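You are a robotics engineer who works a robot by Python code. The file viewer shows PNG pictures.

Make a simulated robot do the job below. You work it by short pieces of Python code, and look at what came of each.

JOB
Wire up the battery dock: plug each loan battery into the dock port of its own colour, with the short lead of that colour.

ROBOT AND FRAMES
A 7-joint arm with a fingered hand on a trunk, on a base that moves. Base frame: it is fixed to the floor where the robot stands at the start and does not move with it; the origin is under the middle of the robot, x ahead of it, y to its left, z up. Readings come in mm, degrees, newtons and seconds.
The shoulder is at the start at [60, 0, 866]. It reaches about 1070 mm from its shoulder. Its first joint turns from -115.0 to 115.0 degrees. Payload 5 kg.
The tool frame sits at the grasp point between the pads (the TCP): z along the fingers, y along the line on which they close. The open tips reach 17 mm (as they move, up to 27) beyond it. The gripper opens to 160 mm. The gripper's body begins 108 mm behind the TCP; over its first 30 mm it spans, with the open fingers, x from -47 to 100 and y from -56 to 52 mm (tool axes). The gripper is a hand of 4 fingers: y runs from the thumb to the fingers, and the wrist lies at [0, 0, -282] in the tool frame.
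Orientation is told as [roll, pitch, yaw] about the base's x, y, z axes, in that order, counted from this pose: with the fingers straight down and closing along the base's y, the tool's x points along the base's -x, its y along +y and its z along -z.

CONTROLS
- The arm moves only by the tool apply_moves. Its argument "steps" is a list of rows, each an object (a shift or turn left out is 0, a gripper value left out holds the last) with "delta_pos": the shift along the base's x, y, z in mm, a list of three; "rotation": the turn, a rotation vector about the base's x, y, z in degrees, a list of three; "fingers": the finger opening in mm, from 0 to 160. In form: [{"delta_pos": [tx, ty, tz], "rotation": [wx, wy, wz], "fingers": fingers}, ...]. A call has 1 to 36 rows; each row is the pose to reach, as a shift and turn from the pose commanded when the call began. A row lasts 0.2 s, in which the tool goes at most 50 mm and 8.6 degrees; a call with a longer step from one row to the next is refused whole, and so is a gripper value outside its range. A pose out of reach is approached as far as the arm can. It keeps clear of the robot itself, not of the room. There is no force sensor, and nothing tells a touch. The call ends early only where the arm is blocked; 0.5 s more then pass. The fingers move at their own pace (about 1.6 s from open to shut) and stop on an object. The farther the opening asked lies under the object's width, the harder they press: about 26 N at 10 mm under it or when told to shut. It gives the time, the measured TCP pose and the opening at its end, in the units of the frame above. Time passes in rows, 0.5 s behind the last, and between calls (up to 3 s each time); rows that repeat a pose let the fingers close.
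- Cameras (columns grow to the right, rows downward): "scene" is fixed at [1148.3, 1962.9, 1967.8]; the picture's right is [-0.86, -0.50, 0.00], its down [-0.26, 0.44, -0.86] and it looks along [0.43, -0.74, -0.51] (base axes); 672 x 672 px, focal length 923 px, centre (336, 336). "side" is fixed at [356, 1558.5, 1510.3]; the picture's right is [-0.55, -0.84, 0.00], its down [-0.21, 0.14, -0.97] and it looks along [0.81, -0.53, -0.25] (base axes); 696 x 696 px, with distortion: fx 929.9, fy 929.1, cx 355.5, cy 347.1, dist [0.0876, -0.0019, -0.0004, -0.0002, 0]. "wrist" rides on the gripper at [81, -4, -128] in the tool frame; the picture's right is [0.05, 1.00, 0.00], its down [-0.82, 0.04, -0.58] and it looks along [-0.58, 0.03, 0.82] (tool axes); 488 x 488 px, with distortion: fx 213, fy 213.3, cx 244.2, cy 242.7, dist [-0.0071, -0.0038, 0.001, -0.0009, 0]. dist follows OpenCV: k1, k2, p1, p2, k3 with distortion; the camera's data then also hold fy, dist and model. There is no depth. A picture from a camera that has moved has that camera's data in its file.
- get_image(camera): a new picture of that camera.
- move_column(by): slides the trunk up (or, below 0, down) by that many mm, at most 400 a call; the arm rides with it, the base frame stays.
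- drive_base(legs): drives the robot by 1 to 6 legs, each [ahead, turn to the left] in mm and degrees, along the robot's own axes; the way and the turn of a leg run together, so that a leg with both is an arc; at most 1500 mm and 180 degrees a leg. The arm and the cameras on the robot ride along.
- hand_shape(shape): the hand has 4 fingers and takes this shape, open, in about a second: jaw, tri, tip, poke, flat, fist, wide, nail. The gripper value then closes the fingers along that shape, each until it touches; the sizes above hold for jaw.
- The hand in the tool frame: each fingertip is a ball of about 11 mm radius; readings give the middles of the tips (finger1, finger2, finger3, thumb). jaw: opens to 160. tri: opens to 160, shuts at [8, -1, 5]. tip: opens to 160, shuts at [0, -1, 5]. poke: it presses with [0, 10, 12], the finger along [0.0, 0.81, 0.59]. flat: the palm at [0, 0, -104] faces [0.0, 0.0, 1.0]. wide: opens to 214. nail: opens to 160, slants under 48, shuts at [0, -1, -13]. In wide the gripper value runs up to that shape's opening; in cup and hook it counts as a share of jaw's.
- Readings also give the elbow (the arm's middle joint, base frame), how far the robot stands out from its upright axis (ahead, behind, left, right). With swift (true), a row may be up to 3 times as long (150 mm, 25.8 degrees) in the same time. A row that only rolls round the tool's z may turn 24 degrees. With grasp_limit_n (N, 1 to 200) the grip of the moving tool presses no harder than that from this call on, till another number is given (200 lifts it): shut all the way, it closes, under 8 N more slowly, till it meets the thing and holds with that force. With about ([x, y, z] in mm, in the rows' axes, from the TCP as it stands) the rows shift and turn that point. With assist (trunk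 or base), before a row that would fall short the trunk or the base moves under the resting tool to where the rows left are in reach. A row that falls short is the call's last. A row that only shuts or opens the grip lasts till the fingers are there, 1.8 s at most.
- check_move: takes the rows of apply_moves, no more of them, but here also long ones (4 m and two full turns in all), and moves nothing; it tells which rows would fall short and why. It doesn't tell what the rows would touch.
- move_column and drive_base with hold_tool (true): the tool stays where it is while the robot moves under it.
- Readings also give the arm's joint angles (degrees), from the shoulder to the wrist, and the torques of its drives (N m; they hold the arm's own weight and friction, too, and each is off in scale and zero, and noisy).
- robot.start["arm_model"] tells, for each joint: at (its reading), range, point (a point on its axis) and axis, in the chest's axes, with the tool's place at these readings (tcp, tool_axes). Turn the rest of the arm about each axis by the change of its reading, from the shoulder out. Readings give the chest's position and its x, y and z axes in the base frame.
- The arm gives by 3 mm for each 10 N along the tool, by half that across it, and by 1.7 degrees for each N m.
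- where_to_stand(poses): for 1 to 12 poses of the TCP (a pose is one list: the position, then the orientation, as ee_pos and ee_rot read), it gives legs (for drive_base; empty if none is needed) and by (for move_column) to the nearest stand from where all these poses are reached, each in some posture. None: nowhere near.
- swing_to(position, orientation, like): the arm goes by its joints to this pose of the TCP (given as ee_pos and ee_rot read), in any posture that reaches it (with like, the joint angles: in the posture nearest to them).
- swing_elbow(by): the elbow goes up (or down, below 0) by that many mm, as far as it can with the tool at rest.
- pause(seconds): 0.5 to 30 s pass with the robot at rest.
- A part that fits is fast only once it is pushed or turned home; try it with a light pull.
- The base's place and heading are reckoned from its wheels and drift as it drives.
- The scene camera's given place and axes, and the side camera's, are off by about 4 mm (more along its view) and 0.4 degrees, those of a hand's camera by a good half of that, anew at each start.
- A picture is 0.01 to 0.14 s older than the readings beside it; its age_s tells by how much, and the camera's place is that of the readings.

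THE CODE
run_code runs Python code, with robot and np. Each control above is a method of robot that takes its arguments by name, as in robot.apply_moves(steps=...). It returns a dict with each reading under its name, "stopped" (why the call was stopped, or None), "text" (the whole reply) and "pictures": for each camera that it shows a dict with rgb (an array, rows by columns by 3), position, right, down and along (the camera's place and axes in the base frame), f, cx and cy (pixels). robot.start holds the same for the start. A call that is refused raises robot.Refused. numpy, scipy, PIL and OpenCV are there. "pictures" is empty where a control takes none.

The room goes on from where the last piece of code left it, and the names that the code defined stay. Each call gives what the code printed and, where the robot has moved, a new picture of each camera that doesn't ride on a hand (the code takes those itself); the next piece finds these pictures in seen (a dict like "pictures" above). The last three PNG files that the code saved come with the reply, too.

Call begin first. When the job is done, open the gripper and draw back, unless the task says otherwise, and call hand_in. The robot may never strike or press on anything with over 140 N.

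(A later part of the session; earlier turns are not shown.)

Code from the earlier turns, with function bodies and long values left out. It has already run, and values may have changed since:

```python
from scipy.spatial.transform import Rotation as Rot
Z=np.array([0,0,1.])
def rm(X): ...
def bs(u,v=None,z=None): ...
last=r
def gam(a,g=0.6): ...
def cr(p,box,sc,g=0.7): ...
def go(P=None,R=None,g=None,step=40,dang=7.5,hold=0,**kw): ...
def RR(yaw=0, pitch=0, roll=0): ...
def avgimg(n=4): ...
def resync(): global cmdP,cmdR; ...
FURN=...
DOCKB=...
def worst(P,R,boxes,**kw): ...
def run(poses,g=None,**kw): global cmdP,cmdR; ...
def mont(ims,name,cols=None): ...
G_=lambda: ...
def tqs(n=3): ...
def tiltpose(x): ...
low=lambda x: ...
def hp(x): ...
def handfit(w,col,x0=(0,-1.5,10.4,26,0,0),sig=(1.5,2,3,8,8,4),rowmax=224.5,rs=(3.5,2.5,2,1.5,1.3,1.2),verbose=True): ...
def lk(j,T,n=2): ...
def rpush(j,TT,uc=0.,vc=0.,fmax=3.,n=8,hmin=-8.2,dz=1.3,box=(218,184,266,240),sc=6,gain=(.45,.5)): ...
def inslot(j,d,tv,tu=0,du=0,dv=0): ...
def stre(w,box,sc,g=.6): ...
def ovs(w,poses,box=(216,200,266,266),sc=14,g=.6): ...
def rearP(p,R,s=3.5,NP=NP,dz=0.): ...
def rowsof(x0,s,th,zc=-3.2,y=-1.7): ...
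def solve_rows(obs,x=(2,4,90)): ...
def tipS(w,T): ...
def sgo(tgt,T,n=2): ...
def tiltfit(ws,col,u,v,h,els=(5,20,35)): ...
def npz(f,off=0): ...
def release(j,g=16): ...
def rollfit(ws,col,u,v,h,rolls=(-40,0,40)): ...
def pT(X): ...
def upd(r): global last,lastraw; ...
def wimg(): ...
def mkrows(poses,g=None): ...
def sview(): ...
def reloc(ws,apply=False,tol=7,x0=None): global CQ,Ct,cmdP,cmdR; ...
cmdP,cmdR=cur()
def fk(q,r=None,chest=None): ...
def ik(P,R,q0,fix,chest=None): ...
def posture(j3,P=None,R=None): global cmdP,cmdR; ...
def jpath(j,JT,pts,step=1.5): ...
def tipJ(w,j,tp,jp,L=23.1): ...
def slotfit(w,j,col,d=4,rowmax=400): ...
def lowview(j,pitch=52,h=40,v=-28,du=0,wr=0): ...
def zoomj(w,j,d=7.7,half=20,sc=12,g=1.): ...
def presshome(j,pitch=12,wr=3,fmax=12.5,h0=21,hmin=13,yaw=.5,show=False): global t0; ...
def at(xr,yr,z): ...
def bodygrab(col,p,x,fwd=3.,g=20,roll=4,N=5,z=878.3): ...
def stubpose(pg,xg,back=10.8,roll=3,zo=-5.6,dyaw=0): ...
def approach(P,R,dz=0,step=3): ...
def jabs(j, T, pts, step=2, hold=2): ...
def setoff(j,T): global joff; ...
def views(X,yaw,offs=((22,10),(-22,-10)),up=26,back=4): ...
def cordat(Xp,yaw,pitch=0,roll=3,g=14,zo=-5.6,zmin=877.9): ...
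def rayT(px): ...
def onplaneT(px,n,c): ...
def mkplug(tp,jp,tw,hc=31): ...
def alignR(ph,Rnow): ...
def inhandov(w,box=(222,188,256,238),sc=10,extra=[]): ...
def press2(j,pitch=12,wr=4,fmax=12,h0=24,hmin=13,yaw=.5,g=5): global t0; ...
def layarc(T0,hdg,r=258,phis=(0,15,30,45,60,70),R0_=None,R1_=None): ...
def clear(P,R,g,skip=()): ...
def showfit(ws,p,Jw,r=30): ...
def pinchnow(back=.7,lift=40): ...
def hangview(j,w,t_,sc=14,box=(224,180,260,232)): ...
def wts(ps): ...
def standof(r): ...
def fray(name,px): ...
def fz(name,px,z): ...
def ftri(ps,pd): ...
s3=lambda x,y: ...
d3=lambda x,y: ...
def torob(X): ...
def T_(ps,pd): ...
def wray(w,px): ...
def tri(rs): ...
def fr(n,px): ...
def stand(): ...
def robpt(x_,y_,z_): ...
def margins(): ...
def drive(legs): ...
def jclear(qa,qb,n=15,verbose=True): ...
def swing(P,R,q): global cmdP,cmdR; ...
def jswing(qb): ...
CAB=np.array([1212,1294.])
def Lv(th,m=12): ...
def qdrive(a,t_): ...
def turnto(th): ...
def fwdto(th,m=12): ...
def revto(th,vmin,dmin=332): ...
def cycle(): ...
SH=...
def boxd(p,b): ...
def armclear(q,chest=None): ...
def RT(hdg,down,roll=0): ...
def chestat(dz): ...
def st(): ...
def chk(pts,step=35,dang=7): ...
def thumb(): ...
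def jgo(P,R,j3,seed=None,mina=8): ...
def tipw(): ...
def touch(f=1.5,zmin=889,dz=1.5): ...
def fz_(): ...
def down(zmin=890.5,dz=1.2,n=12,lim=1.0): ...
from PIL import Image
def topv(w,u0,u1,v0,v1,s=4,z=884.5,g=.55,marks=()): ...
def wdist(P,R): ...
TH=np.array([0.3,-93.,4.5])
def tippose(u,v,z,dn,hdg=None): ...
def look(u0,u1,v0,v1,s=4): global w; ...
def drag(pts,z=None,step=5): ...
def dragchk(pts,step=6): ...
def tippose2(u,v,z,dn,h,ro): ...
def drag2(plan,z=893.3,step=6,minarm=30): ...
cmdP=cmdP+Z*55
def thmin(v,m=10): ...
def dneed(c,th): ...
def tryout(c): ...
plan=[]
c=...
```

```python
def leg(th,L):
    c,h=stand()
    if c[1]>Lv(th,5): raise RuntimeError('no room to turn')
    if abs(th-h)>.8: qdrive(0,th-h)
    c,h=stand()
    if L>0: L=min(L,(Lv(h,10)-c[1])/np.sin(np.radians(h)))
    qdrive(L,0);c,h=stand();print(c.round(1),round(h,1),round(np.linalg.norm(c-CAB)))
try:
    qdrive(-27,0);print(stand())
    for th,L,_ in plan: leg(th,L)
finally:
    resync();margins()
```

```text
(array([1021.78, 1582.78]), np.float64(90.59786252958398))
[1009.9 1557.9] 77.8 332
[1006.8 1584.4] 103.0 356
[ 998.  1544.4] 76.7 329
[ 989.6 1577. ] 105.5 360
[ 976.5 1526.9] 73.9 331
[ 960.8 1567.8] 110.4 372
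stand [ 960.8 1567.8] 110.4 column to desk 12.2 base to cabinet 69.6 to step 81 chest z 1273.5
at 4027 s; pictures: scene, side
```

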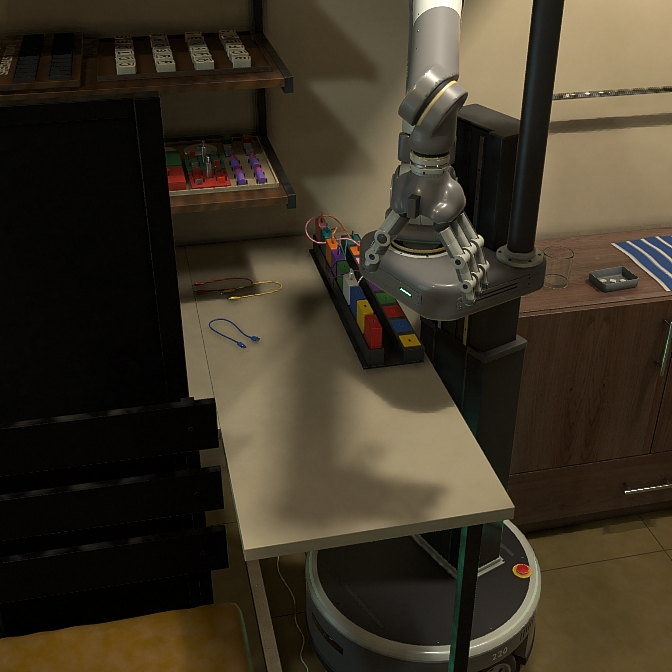

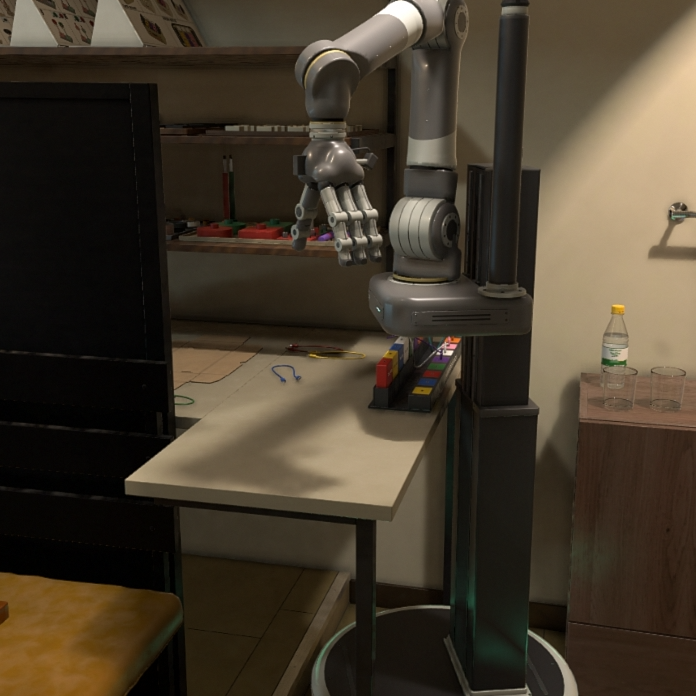

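```python
try:
    for th,L in ((69.5,-20),(60.5,-20),(52,-20),(48,-60),(62,-90)): leg(th,L)
finally:
    resync();margins()
print(FURN); print(DOCKB)
```

```text
[ 960.4 1548.8] 69.4 358
[ 946.  1529.2] 60.3 355
[ 937.5 1517.4] 51.7 354
[ 895.4 1470.1] 48.5 362
[ 853.1 1389.3] 61.9 371
stand [ 853.1 1389.3] 61.9 column to desk 174.9 base to cabinet 69.3 to step 260 chest z 1274.4
{'shelf1': ((1220, 1838, 1158), (1720, 3200, 1300)), 'shelf2': ((1228, 1820, 1400), (1720, 3200, 1500)), 'shelf3': ((1228, 1820, 1650), (1720, 3200, 1900)), 'wall': ((1700, 0, 0), (1900, 4000, 2500)), 'panel': ((740, 2100, 0), (810, 3200, 1560)), 'chair': ((100, 2090, 0), (760, 3200, 1000)), 'bottle': ((1430, 1100, 700), (1600, 1270, 1015)), 'cabinet': ((1210, 200, 0), (1700, 1292, 910)), 'bracket': ((1220, 1820, 1140), (1720, 1862, 1300)), 'box': ((1402, 2490, 880), (1520, 2602, 955))}
{'bats': ((940, 1695, 883), (1536, 1723, 981)), 'bar': ((938, 1596, 883), (1536, 1651, 921)), 'desk': ((452, 1579, 855), (1700, 2056, 883)), 'desk2': ((790, 2056, 855), (1700, 3000, 883)), 'holder': ((937, 1690, 883), (1538, 1727, 922))}
at 4041 s; pictures: scene, side
```

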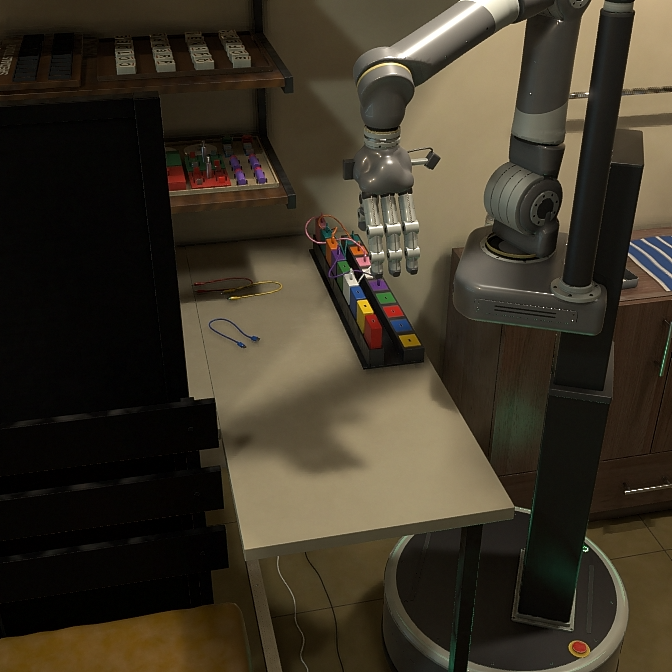

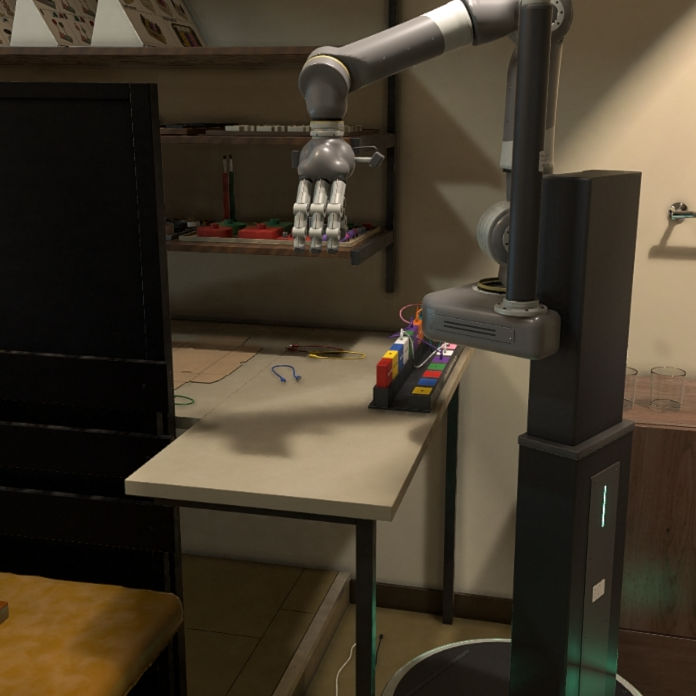

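```python
r=upd(robot.move_column(by=-110));cmdP=cmdP-Z*110;print(rm(cmdP));st()
jgo(bs(1020,1790,1100),RR(.5,-5,0),0)
resync();w=avgimg(3);x=reloc([w],tol=12)
Image.fromarray(ovs(w) if False else gam(w['rgb'],.7)).resize((976,976)).save('a.png')
```

```text
[ 738.62 1769.73 1166.74]
[-46.6  -9.4   4.7 120.4 -22.7  81.8 -91.8] elbow [ 889. 1420. 1552.] arm (np.float64(243.0), 'upper', 'bats') chest 1165.0
like [  -8.    0.   -0.  121.  -23.   75. -131.] 0.0 arm (np.float64(150.3), 'wrist', 'shelf2') hand 96.6 thumb above desk 202.1
None [-20.5, 0.0, -13.0, 121.2, -22.7, 75.0, -131.0] [-0.13 -0.34 -0.72] chest 1163.2788077891275
[ -20.5    0.   -13.   121.2  -22.7   75.  -131. ] elbow [ 895. 1480. 1549.] arm (np.float64(149.4), 'wrist', 'shelf2') chest 1163.3
0 [([0, 9, 10, 13], 0)] [-4.16 -3.58  0.09] 0.596 rms 0.56
1 [([0, 2, 3, 9, 13], 22)] [-4.11 -3.42  0.14] 0.629 rms 0.41
2 [([0, 2, 3, 9, 13], 22)] [-4.11 -3.42  0.14] 0.628 rms 0.41
3 [([0, 2, 3, 9, 13], 22)] [-4.11 -3.42  0.14] 0.623 rms 0.37
at 4046 s; pictures: scene, side, a.png
```

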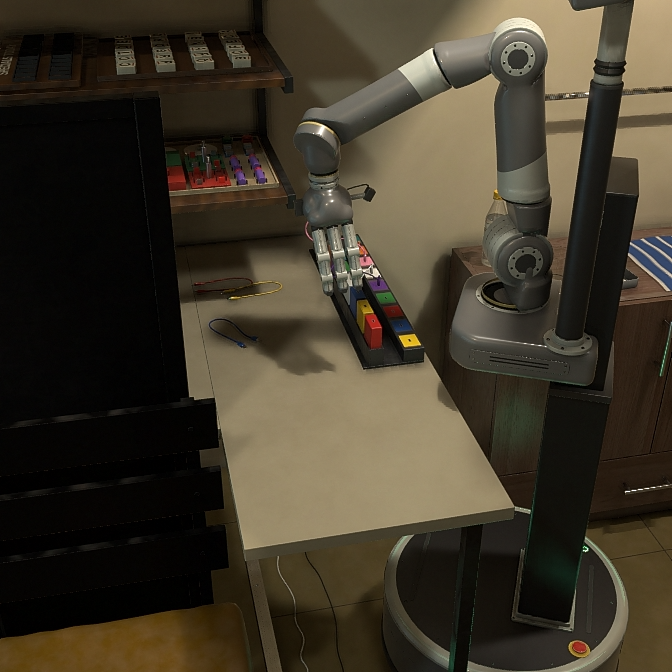

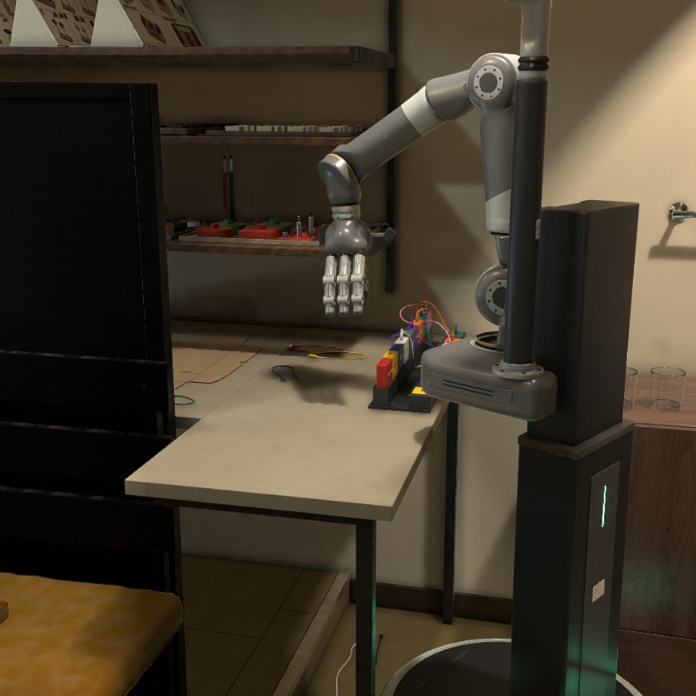

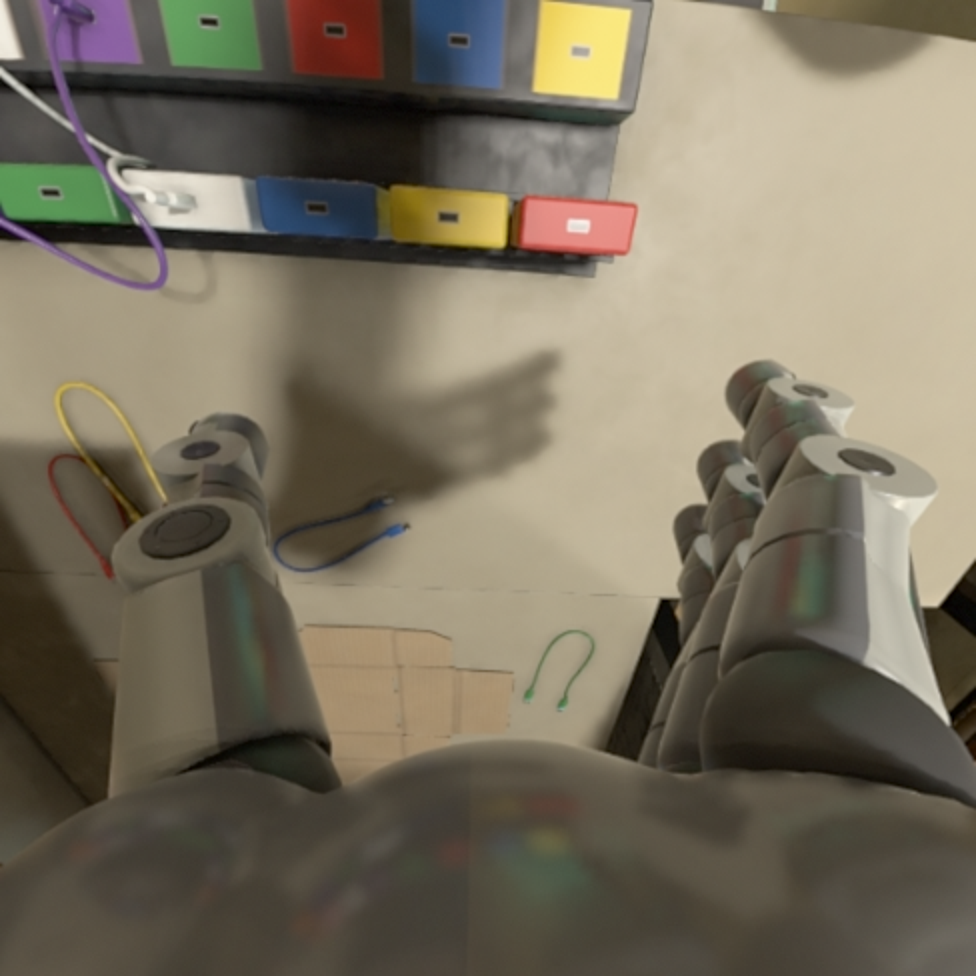

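```python
x=reloc([w],apply=True,tol=12)
go(cmdP+Z*40,step=20,hold=0)
drive([(-105,0)]);print(rm(cmdP));st()
q=np.array(last['joint angles'])
for nm,a in (('hover',(1150,1880,990,30,25,0)),('yellow',(1350,1860,894,22,15,0)),('red',(1390,1930,894,20,15,0)),('card',(1215,2105,894,22,60,0)),('card2',(1215,2155,894,22,60,0))):
    P,R=tippose2(*a);print(nm,round(wdist(P,R)),worst(P,R,FURN,gap=160))
    for j3 in (-50,-25,0):
        q2,c=ik(P,R,np.array([0,50,j3,95,60,-50,0.]),j3);print('    ',q2.round(0),round(c,2),armclear(q2),rm(fk(q2)[2][3]).round(0))
```

```text
0 [([0, 9, 10, 13], 0)] [-4.16 -3.58  0.09] 0.596 rms 0.56
1 [([0, 2, 3, 9, 13], 22)] [-4.11 -3.42  0.14] 0.629 rms 0.41
2 [([0, 2, 3, 9, 13], 22)] [-4.11 -3.42  0.14] 0.628 rms 0.41
3 [([0, 2, 3, 9, 13], 22)] [-4.11 -3.42  0.14] 0.623 rms 0.37
None took 1.4
stand [ 805.5 1291.4] 62.8 column to desk 274.7 base to cabinet 104.5 to step 358 chest z 1163.6
[ 966.17 1694.72 1140.94]
[ -20.4   -2.5  -12.7  117.4  -26.    82.6 -133.5] elbow [ 842. 1364. 1551.] arm (np.float64(228.4), 'wrist', 'shelf2') chest 1163.6
hover 473 ('shelf1', -37.6, [-30, 124, -14])
     [-52.  35. -50. 117.  91. -23. -31.] 0.0 (np.float64(149.6), 'wrist', 'bats') [ 758. 1576. 1468.]
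     [-32.  27. -25. 117.  90. -37. -31.] 0.0 (np.float64(149.6), 'wrist', 'bats') [ 831. 1551. 1493.]
     [-10.  25.   0. 117.  90. -48. -31.] 0.0 (np.float64(149.6), 'wrist', 'bats') [ 888. 1533. 1499.]
yellow 548 ('bracket', 26.9, [-30, 124, -14])
     [-32.  61. -50. 103.  62. -22.  10.] 0.0 (np.float64(45.6), 'wrist', 'bracket') [ 834. 1696. 1331.]
     [-14.  49. -25. 103.  71. -40.  -6.] 0.0 (np.float64(45.6), 'wrist', 'bracket') [ 921. 1649. 1388.]
     [  6.  46.   0. 103.  72. -55. -13.] 0.0 (np.float64(45.6), 'wrist', 'bracket') [ 998. 1601. 1403.]
red 625 ('bracket', 21.8, [0, 0, -262])
     [-27.  68. -50.  86.  88. -18. -16.] 0.0 (np.float64(34.3), 'wrist', 'bracket') [ 862. 1713. 1286.]
     [-12.  58. -25.  86.  82. -37. -20.] 0.0 (np.float64(34.3), 'wrist', 'bracket') [ 938. 1674. 1341.]
     [  5.  54.  -0.  86.  78. -53. -24.] 0.0 (np.float64(34.3), 'wrist', 'bracket') [1011. 1630. 1357.]
card 626 ('shelf1', 44.9, [-30, 124, -14])
     [-34.  67. -50.  85.  -7. -34.  68.] 0.0 (np.float64(86.0), 'wrist', 'shelf') [ 821. 1712. 1290.]
     [-19.  57. -25.  85.   5. -31.  33.] 0.0 (np.float64(86.0), 'wrist', 'shelf') [ 899. 1682. 1344.]
     [ -2.  54.  -0.  85.  17. -32.   2.] 0.0 (np.float64(86.0), 'wrist', 'shelf') [ 976. 1647. 1360.]
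card2 671 ('shelf1', 44.9, [-30, 124, -14])
     [-31.  71. -50.  74. -13. -26.  72.] 0.0 (np.float64(86.0), 'wrist', 'shelf') [ 835. 1721. 1263.]
     [-18.  62. -25.  74.   5. -23.  31.] 0.0 (np.float64(86.0), 'wrist', 'shelf') [ 903. 1697. 1312.]
     [ -4.  59.  -0.  74.  22. -25.  -6.] 0.0 (np.float64(86.0), 'wrist', 'shelf') [ 973. 1668. 1327.]
at 4048 s; pictures: scene, side
```

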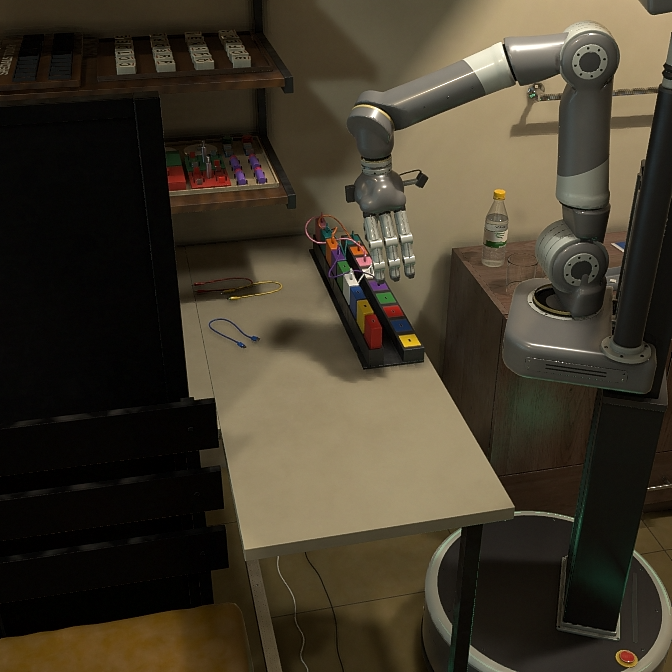

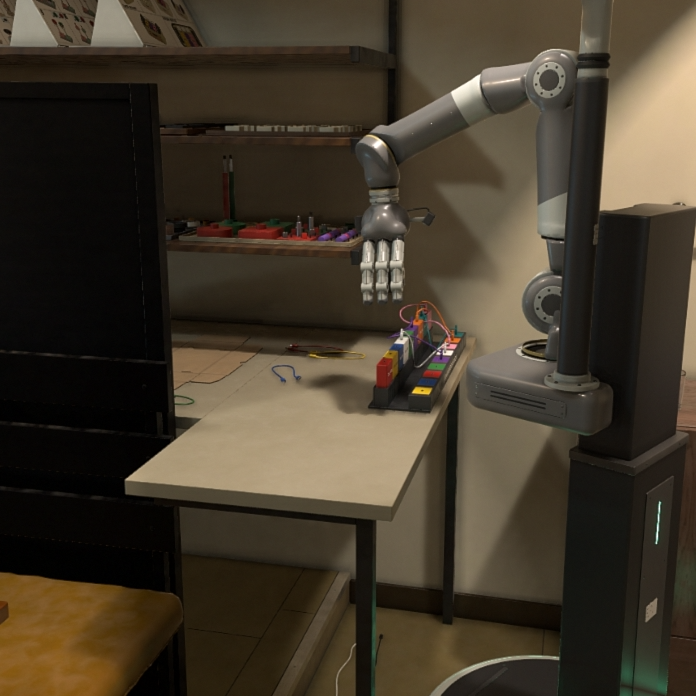

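```python
SH['cords']=((1140,1590,883),(1560,1785,1060));SH['bracket']=FURN['bracket'];SH['shelf2']=FURN['shelf2']
jgo(bs(930,1850,1150),RR(-60,0,0),-15)
jgo(bs(930,1850,1130),RR(-140,0,0),-15)
P,R=tippose2(1080,1900,950,30,15,0);print(wdist(P,R),worst(P,R,FURN,gap=160))
jgo(P,R,-20,seed=[-25,35,-20,115,85,-45,-25])
resync();w=avgimg(2);mont([topv(w,1050,1480,1780,2120,s=2.2),cr(w['rgb'],(0,0,488,488),1.9,.7)],'a.png')
```

```text
like [-29.  14. -15.  96. -20.  83. -68.] 0.0 arm (np.float64(222.8), 'wrist', 'shelf2') hand 97.1 thumb above desk 243.4
None [-25.8, 14.1, -11.2, 96.3, -21.0, 82.9, -67.1] [ 0.79 -0.64 -0.89] chest 1163.6146228711848
[-25.8  14.1 -11.2  96.3 -21.   82.9 -67.1] elbow [ 845. 1477. 1530.] arm (np.float64(228.3), 'wrist', 'panel') chest 1163.6
like [-29.  15. -15.  98. -18.  80.  13.] 0.0 arm (np.float64(228.2), 'wrist', 'panel') hand 117.7 thumb above desk 232.1
None [-31.0, 15.2, -17.4, 98.2, -17.9, 79.6, 12.4] [-0.25  0.58  0.21] chest 1163.5146228711847
[-31.   15.2 -17.4  98.2 -17.9  79.6  12.4] elbow [ 834. 1482. 1528.] arm (np.float64(227.9), 'wrist', 'panel') chest 1163.5
504.40452055281804 ('shelf1', 33.2, [-30, 124, -14])
like [-38.  34. -20. 111. 114. -52. -30.] 0.0 arm (np.float64(145.3), 'wrist', 'bats') hand 33.7 thumb above desk 56.0
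None [-38.0, 34.1, -20.3, 111.6, 113.9, -52.1, -30.3] [-0.09 -1.14  0.52] chest 1163.4146228711847
[-38.   34.1 -20.3 111.6 113.9 -52.1 -30.3] elbow [ 801. 1593. 1461.] arm (np.float64(144.9), 'wrist', 'bats') chest 1163.4
at 4058 s; pictures: scene, side, a.png
```

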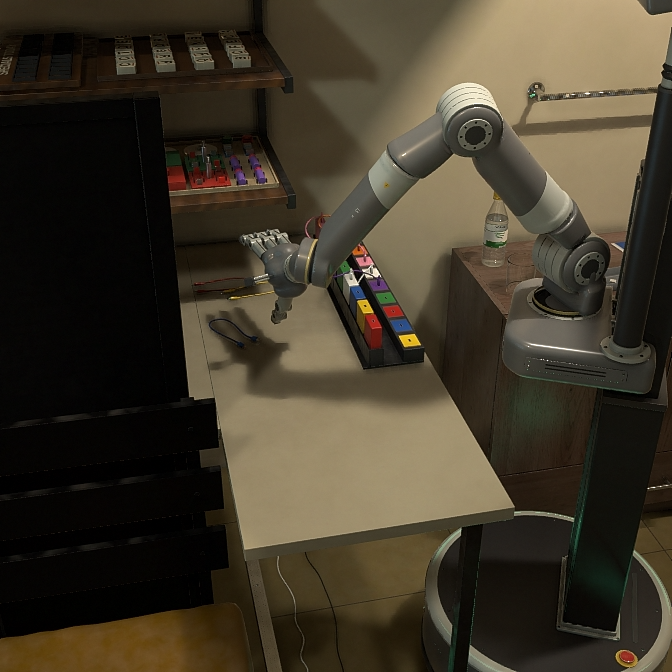

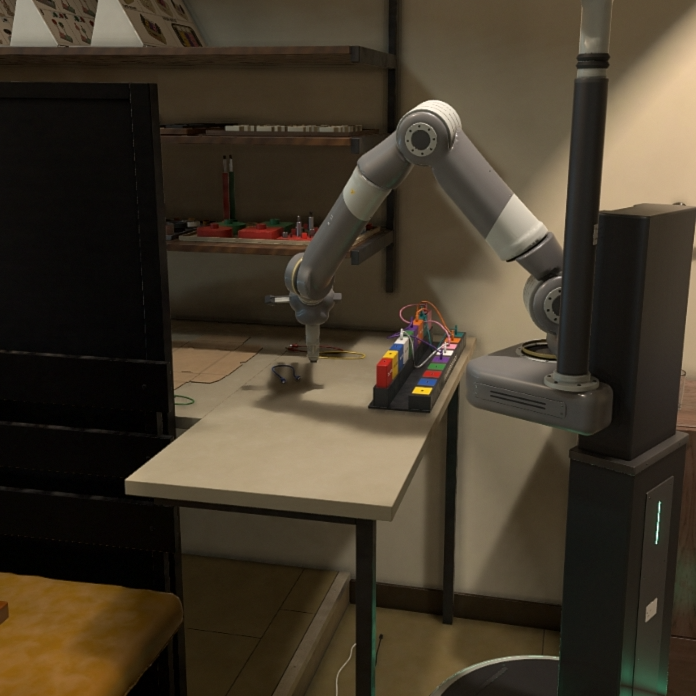

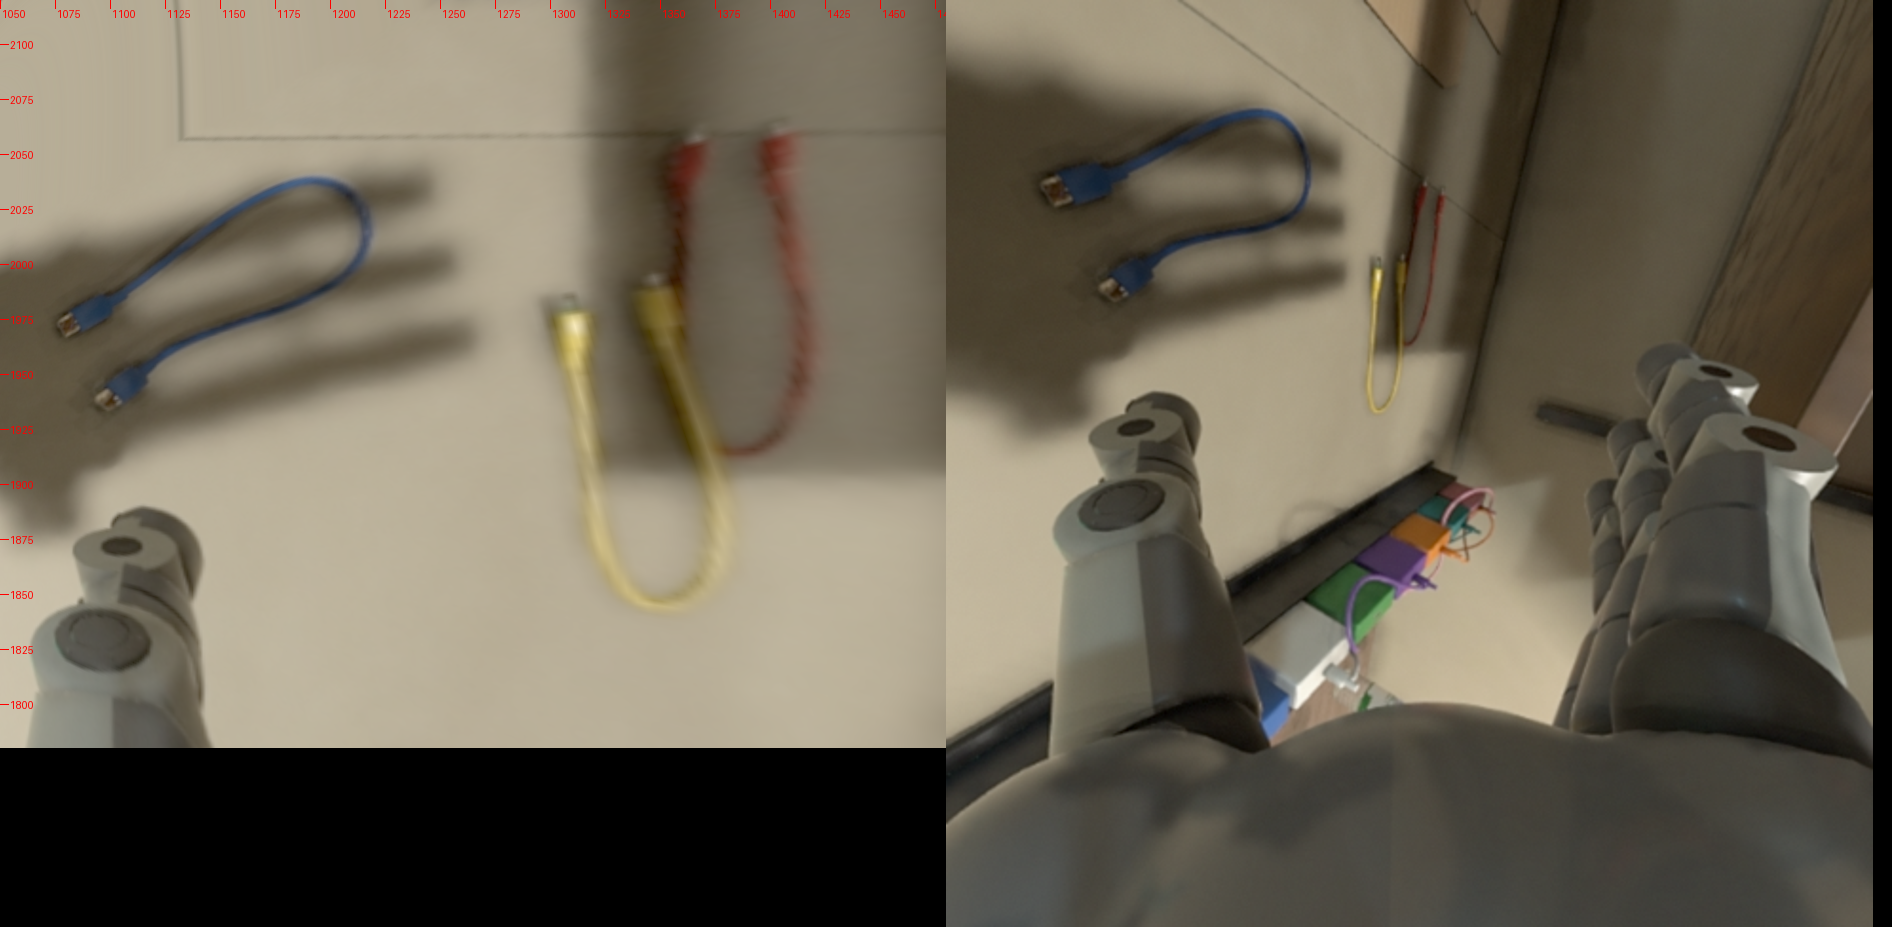

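```python
ALLB={**FURN,'bats':SH['bats'],'cords':SH['cords']}
def dense(plan,step=8,dang=2.5):
    out=[]
    for a,b in zip(plan[:-1],plan[1:]):
        a=np.array(a,float);b=np.array(b,float);n=int(np.ceil(max(np.linalg.norm((b-a)[:3])/step,np.linalg.norm((b-a)[3:])/dang,1)))
        out+=[a+(b-a)*(i+1)/n for i in range(n)]
    return out
def checkplan(plan,j3=-20,every=4):
    q=np.array(last['joint angles']);D=dense(plan);wh=(1e9,);wa=(1e9,);wd=[];cm=0
    for a in D[::every]+[D[-1]]:
        P,R=tippose2(*a);k=worst(P,R,ALLB,gap=160);q,c=ik(P,R,q,j3);cm=max(cm,c);ac=armclear(q);wd.append(wdist(P,R))
        if k[1]<wh[0]: wh=(k[1],k[0],a.round(0))
        if ac[0]<wa[0]: wa=(ac[0],ac[2],a.round(0))
    print('rows',len(D),'hand',wh,'arm',wa,'wrist dist',round(min(wd)),round(max(wd)),'ik',round(cm,2),q.round(0));return wh[0],wa[0],min(wd),max(wd)
def here():
    t_=rm(cmdP+cmdR@TH);z=rm(cmdR[:,2]);dn=np.degrees(np.arcsin(-z[2]));h=np.degrees(np.arctan2(z[1],z[0]));ro=Rot.from_matrix(RT(h,dn).T@cmdR).as_rotvec(degrees=True)[2];return (*t_,dn,h,ro)
def doplan(plan,step=8,chunk=18,minarm=18):
    D=[tippose2(*a) for a in dense([here()]+list(plan),step)]
    for i in range(0,len(D),chunk):
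        run(D[i:i+chunk]);ac=armclear(np.array(last['joint angles']))
        if ac[0]<minarm: st();raise RuntimeError('arm near')
    st();print(rm(tipw()),thumb())
zc=894.3
Y1=[(1120,1890,925,22,5,0),(1348,1872,915,20,0,0)]
Y2=[(1348,1872,zc,20,0,0),(1335,1845,zc,20,0,0),(1270,1830,zc,22,0,0),(1150,1825,zc,35,0,0),(1020,1810,zc,55,0,0),(900,1780,zc,70,0,0),(820,1750,zc,72,0,0),(780,1765,zc,72,0,0),(765,1830,zc,72,0,0),(765,1960,zc,72,-10,0)]
checkplan([here()]+Y1+Y2)
```

```text
rows 144 hand (-23.8, 'cords', array([ 990., 1802.,  894.,   59.,    0.,    0.])) arm (np.float64(7.2), 'cords', array([1292., 1835.,  894.,   21.,    0.,    0.])) wrist dist 408 618 ik 0.0 [-47.  45. -20.  87. 193. -64. -55.]
at 4058 s; pictures: none, as the robot has not moved
```

```python
def checkplan(plan,j3=-20,every=4):
    q=np.array(last['joint angles']);D=dense(plan);wh=(1e9,);wa=(1e9,);wd=[];cm=0;Q=[]
    for a in D[::every]+[D[-1]]:
        P,R=tippose2(*a);k=worst(P,R,ALLB,gap=160);q,c=ik(P,R,q,j3);cm=max(cm,c);ac=armclear(q);wd.append(wdist(P,R));Q.append(q)
        if k[1]<wh[0]: wh=(k[1],k[0],a.round(0))
        if ac[0]<wa[0]: wa=(ac[0],ac[2],a.round(0))
    print('rows',len(D),'hand',wh,'arm',wa,'wrist dist',round(min(wd)),round(max(wd)),'ik',round(cm,2),np.min(Q,0).round(0),np.max(Q,0).round(0));return wh[0],wa[0],min(wd),max(wd)
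Y2=[(1348,1872,zc,20,0,0),(1335,1856,zc,20,0,0),(1270,1852,zc,22,0,0),(1150,1852,zc,28,0,0),(1020,1840,zc,32,5,0),(900,1800,zc,34,12,0),(820,1765,zc,34,20,0),(780,1775,zc,34,25,0),(765,1830,zc,34,25,0),(765,1955,zc,32,20,0)]
checkplan([here()]+Y1+Y2);checkplan([here()]+Y1+Y2,j3=-40)
```

```text
rows 140 hand (-2.5, 'bracket', array([1167., 1886.,  923.,   22.,    4.,    0.])) arm (np.float64(23.6), 'cords', array([1313., 1855.,  894.,   21.,    0.,    0.])) wrist dist 404 599 ik 0.0 [-77.  31. -20.  92. 103. -70. -31.] [-14.  53. -20. 130. 148. -54. -12.]
rows 140 hand (-2.5, 'bracket', array([1167., 1886.,  923.,   22.,    4.,    0.])) arm (np.float64(23.6), 'cords', array([1313., 1855.,  894.,   21.,    0.,    0.])) wrist dist 404 599 ik 0.0 [-95.  36. -40.  92. 113. -60. -45.] [-27.  59. -40. 130. 163. -39. -23.]
at 4058 s; pictures: none, as the robot has not moved
```

```python
Y1=[(1110,1890,915,23,5,0),(1150,1888,910,22,4,0),(1348,1874,910,20,0,0)]
checkplan([here()]+Y1)
doplan(Y1,step=14)
look(1260,1480,1820,2070,s=3.5)
```

```text
rows 37 hand (8.8, 'bracket', array([1348., 1874.,  910.,   20.,    0.,    0.])) arm (np.float64(37.1), 'bracket', array([1348., 1874.,  910.,   20.,    0.,    0.])) wrist dist 506 601 ik 0.0 [-38.  35. -20.  92. 106. -63. -28.] [-14.  52. -20. 111. 119. -54. -19.]
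[-19.   54.5 -27.6  90.8 109.4 -48.5 -27.8] elbow [ 898. 1674. 1362.] arm (np.float64(36.5), 'wrist', 'bracket') chest 1163.4
[1349.08 1875.4   909.01] [ -0.4 -93.6   4.4]
at 4063 s; pictures: scene, side, a.png
```

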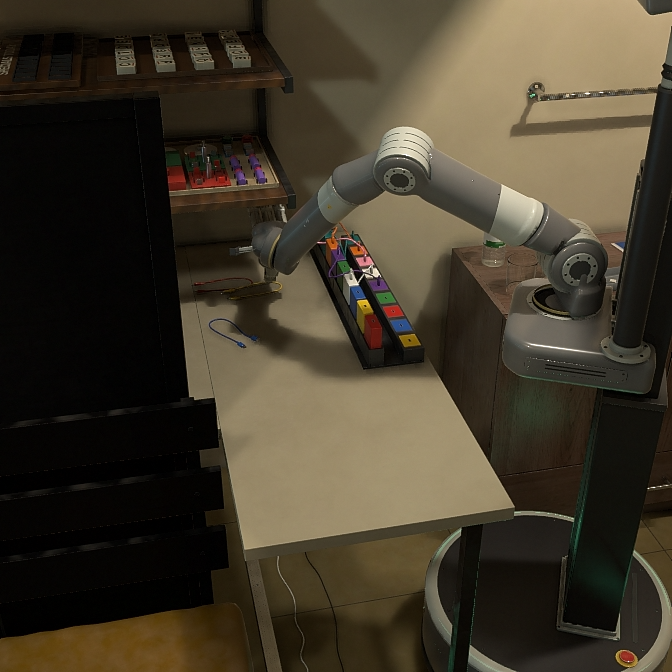

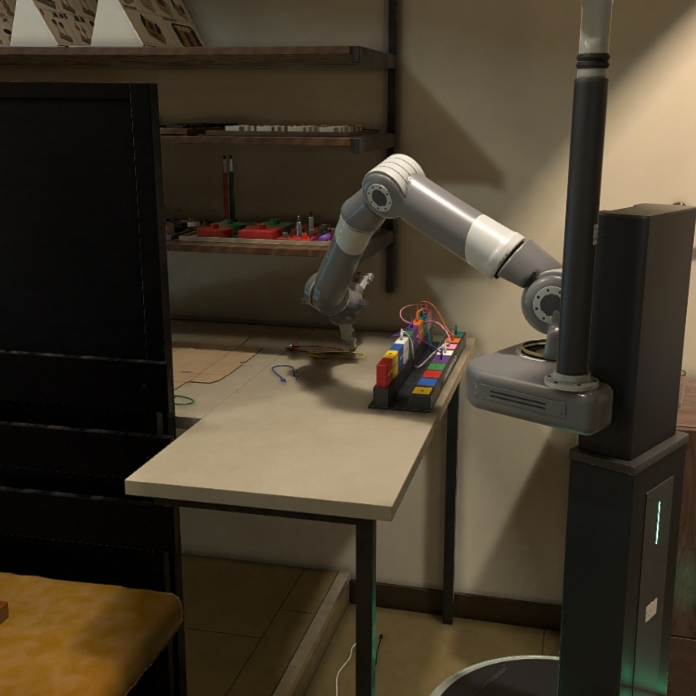

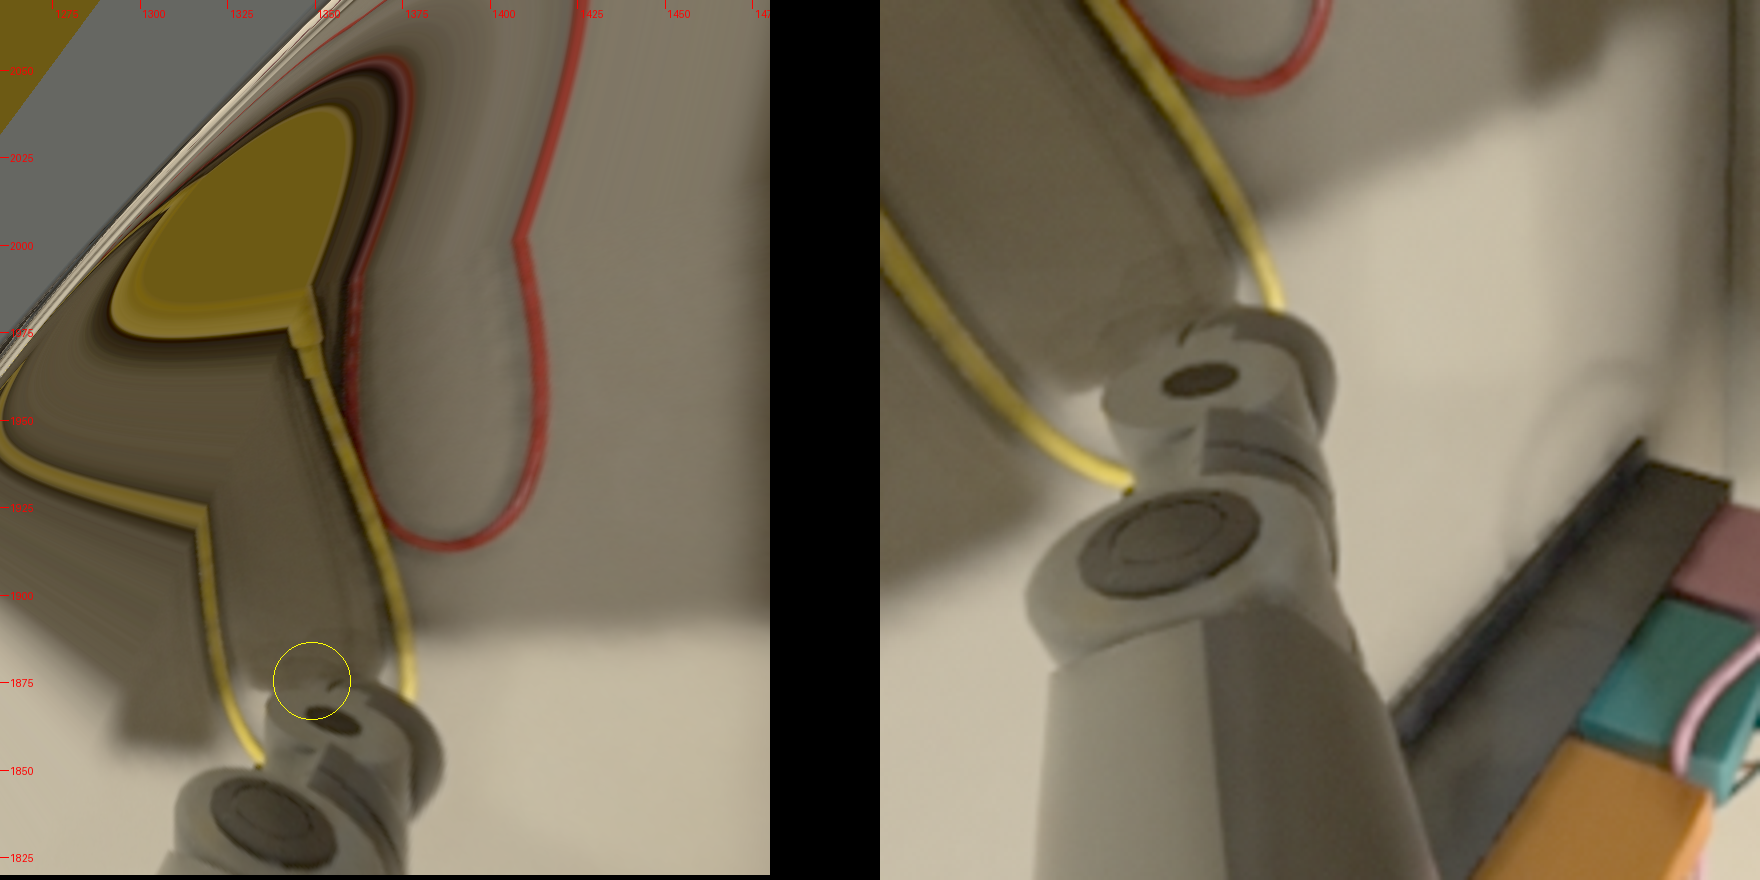

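```python
doplan([(1351,1870,899,20,0,0)],step=4);t0=tqs(2)
doplan([(1351,1870,zc,20,0,0)],step=1.5);print(fz_())
doplan([(1346,1852,zc,20,0,0),(1325,1843,zc,20,0,0),(1270,1846,zc,22,0,0),(1160,1852,zc,27,0,0)],step=6)
look(1100,1450,1800,2070,s=2.6)
```

```text
[-18.9  55.6 -27.9  91.2 108.2 -47.9 -26.1] elbow [ 900. 1676. 1351.] arm (np.float64(38.4), 'wrist', 'cords') chest 1163.4
[1352.2  1870.75  898.61] [ -0.4 -93.6   4.4]
[-19.   56.1 -28.   91.1 108.  -47.8 -25.5] elbow [ 904. 1681. 1353.] arm (np.float64(37.8), 'wrist', 'cords') chest 1163.4
[1350.67 1870.01  893.81] [ -0.4 -93.6   4.4]
-1.0
[-32.9  44.2 -22.9 107.9 119.6 -56.  -22.4] elbow [ 823. 1644. 1415.] arm (np.float64(100.4), 'wrist', 'bats') chest 1163.4
[1159.96 1852.04  894.21] [ -0.2 -94.4   2.7]
at 4075 s; pictures: scene, side, a.png
```

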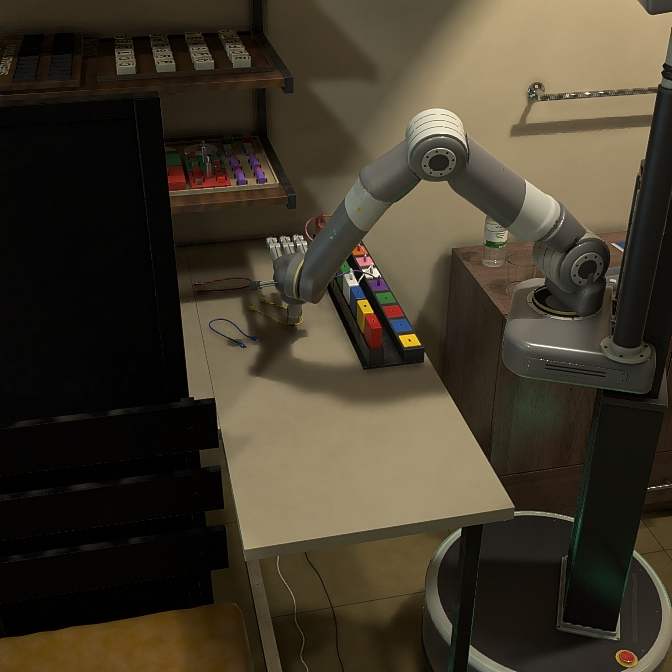

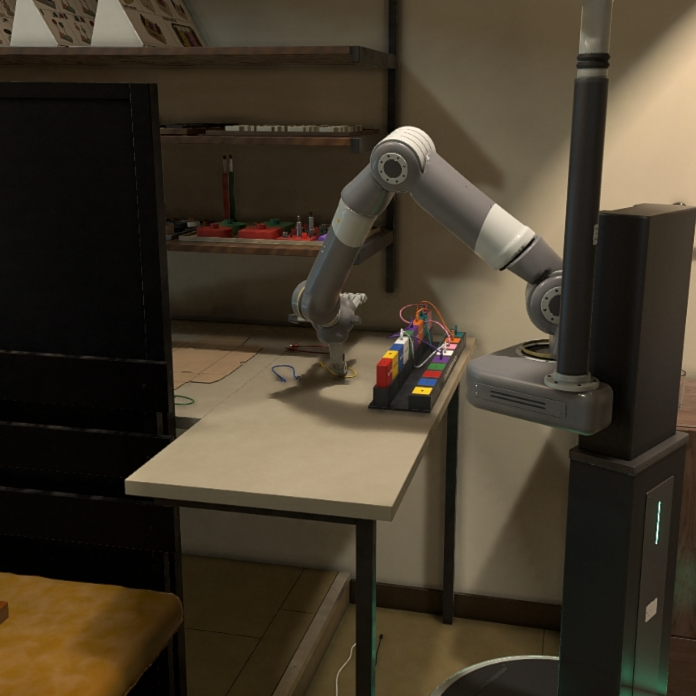

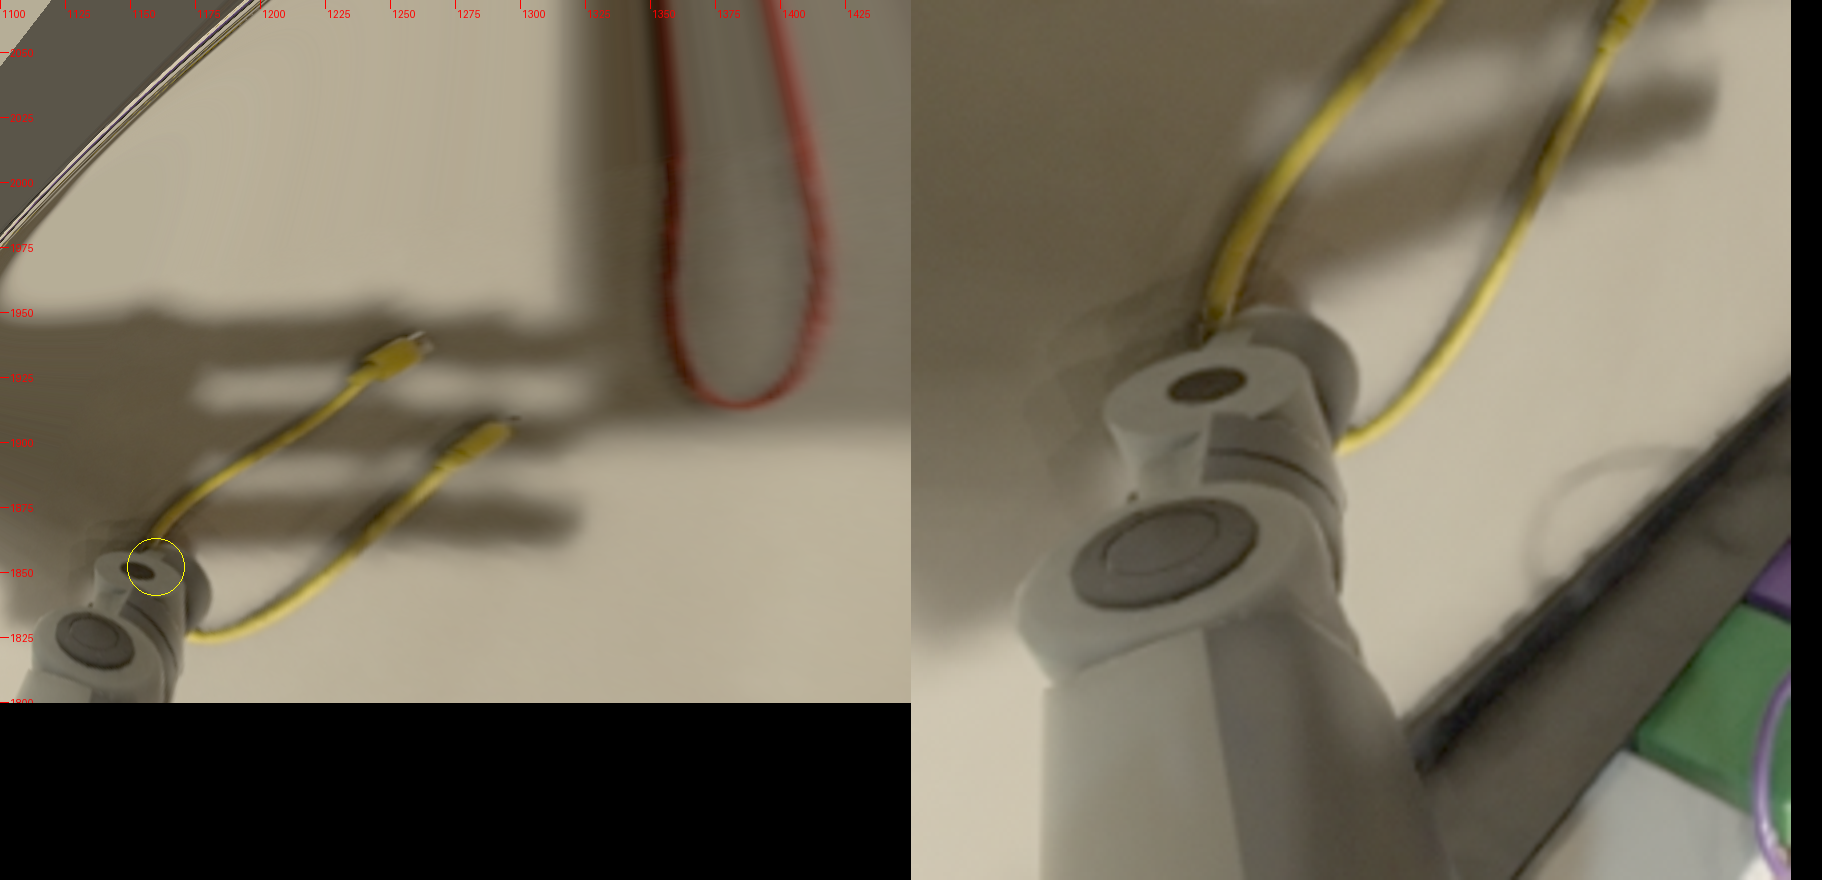

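```python
Y3=[(1020,1835,zc,32,5,0),(900,1790,zc,34,12,0),(830,1745,zc,34,14,0),(795,1735,zc,34,14,0),(772,1760,zc,34,18,0),(770,1830,zc,34,22,0),(775,1965,zc,32,20,0)]
a=checkplan([here()]+Y3)
if a[0]>8 and a[2]>390:
    doplan(Y3,step=8)
    doplan([(775,1958,zc+3,32,20,0),(775,1958,960,32,20,0)],step=10)
    look(650,950,1740,2020,s=3)
RD=[(1020,1830,zc,32,5,0),(900,1770,zc,34,8,0),(820,1705,zc,34,4,0),(700,1690,zc,34,14,0),(630,1690,zc,34,24,0),(605,1730,zc,34,30,0),(605,1830,zc,34,30,0),(610,1940,zc,32,25,0)]
checkplan([here()]+RD)
```

```text
rows 82 hand (21.4, 'cords', array([1121., 1847.,  894.,   28.,    1.,    0.])) arm (np.float64(87.3), 'bats', array([1059., 1840.,  894.,   31.,    4.,    0.])) wrist dist 400 603 ik 0.0 [-78.  30. -20.  91. 119. -70. -32.] [-32.  50. -20. 130. 147. -58. -10.]
[-55.3  48.1  -6.7  90.6 140.9 -77.6 -25.3] elbow [ 692. 1626. 1392.] arm (np.float64(155.1), 'wrist', 'panel') chest 1162.0
[ 777.53 1965.42  895.42] [ -0.1 -91.7   5.2]
[-55.5  41.1  -6.2  92.1 143.3 -81.7 -28.3] elbow [ 701. 1599. 1432.] arm (np.float64(162.5), 'wrist', 'panel') chest 1162.0
[ 773.33 1959.23  961.37] [  0.  -92.5   3.7]
rows 124 hand (26.7, 'bats', array([ 826., 1710.,  894.,   34.,    4.,    0.])) arm (np.float64(89.2), 'bats', array([1013., 1826.,  894.,   32.,    5.,    0.])) wrist dist 399 648 ik 0.0 [-98.  30. -20.  80. 126. -82. -35.] [-46.  55. -20. 130. 161. -59.  -7.]
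at 4096 s; pictures: scene, side, a.png
```

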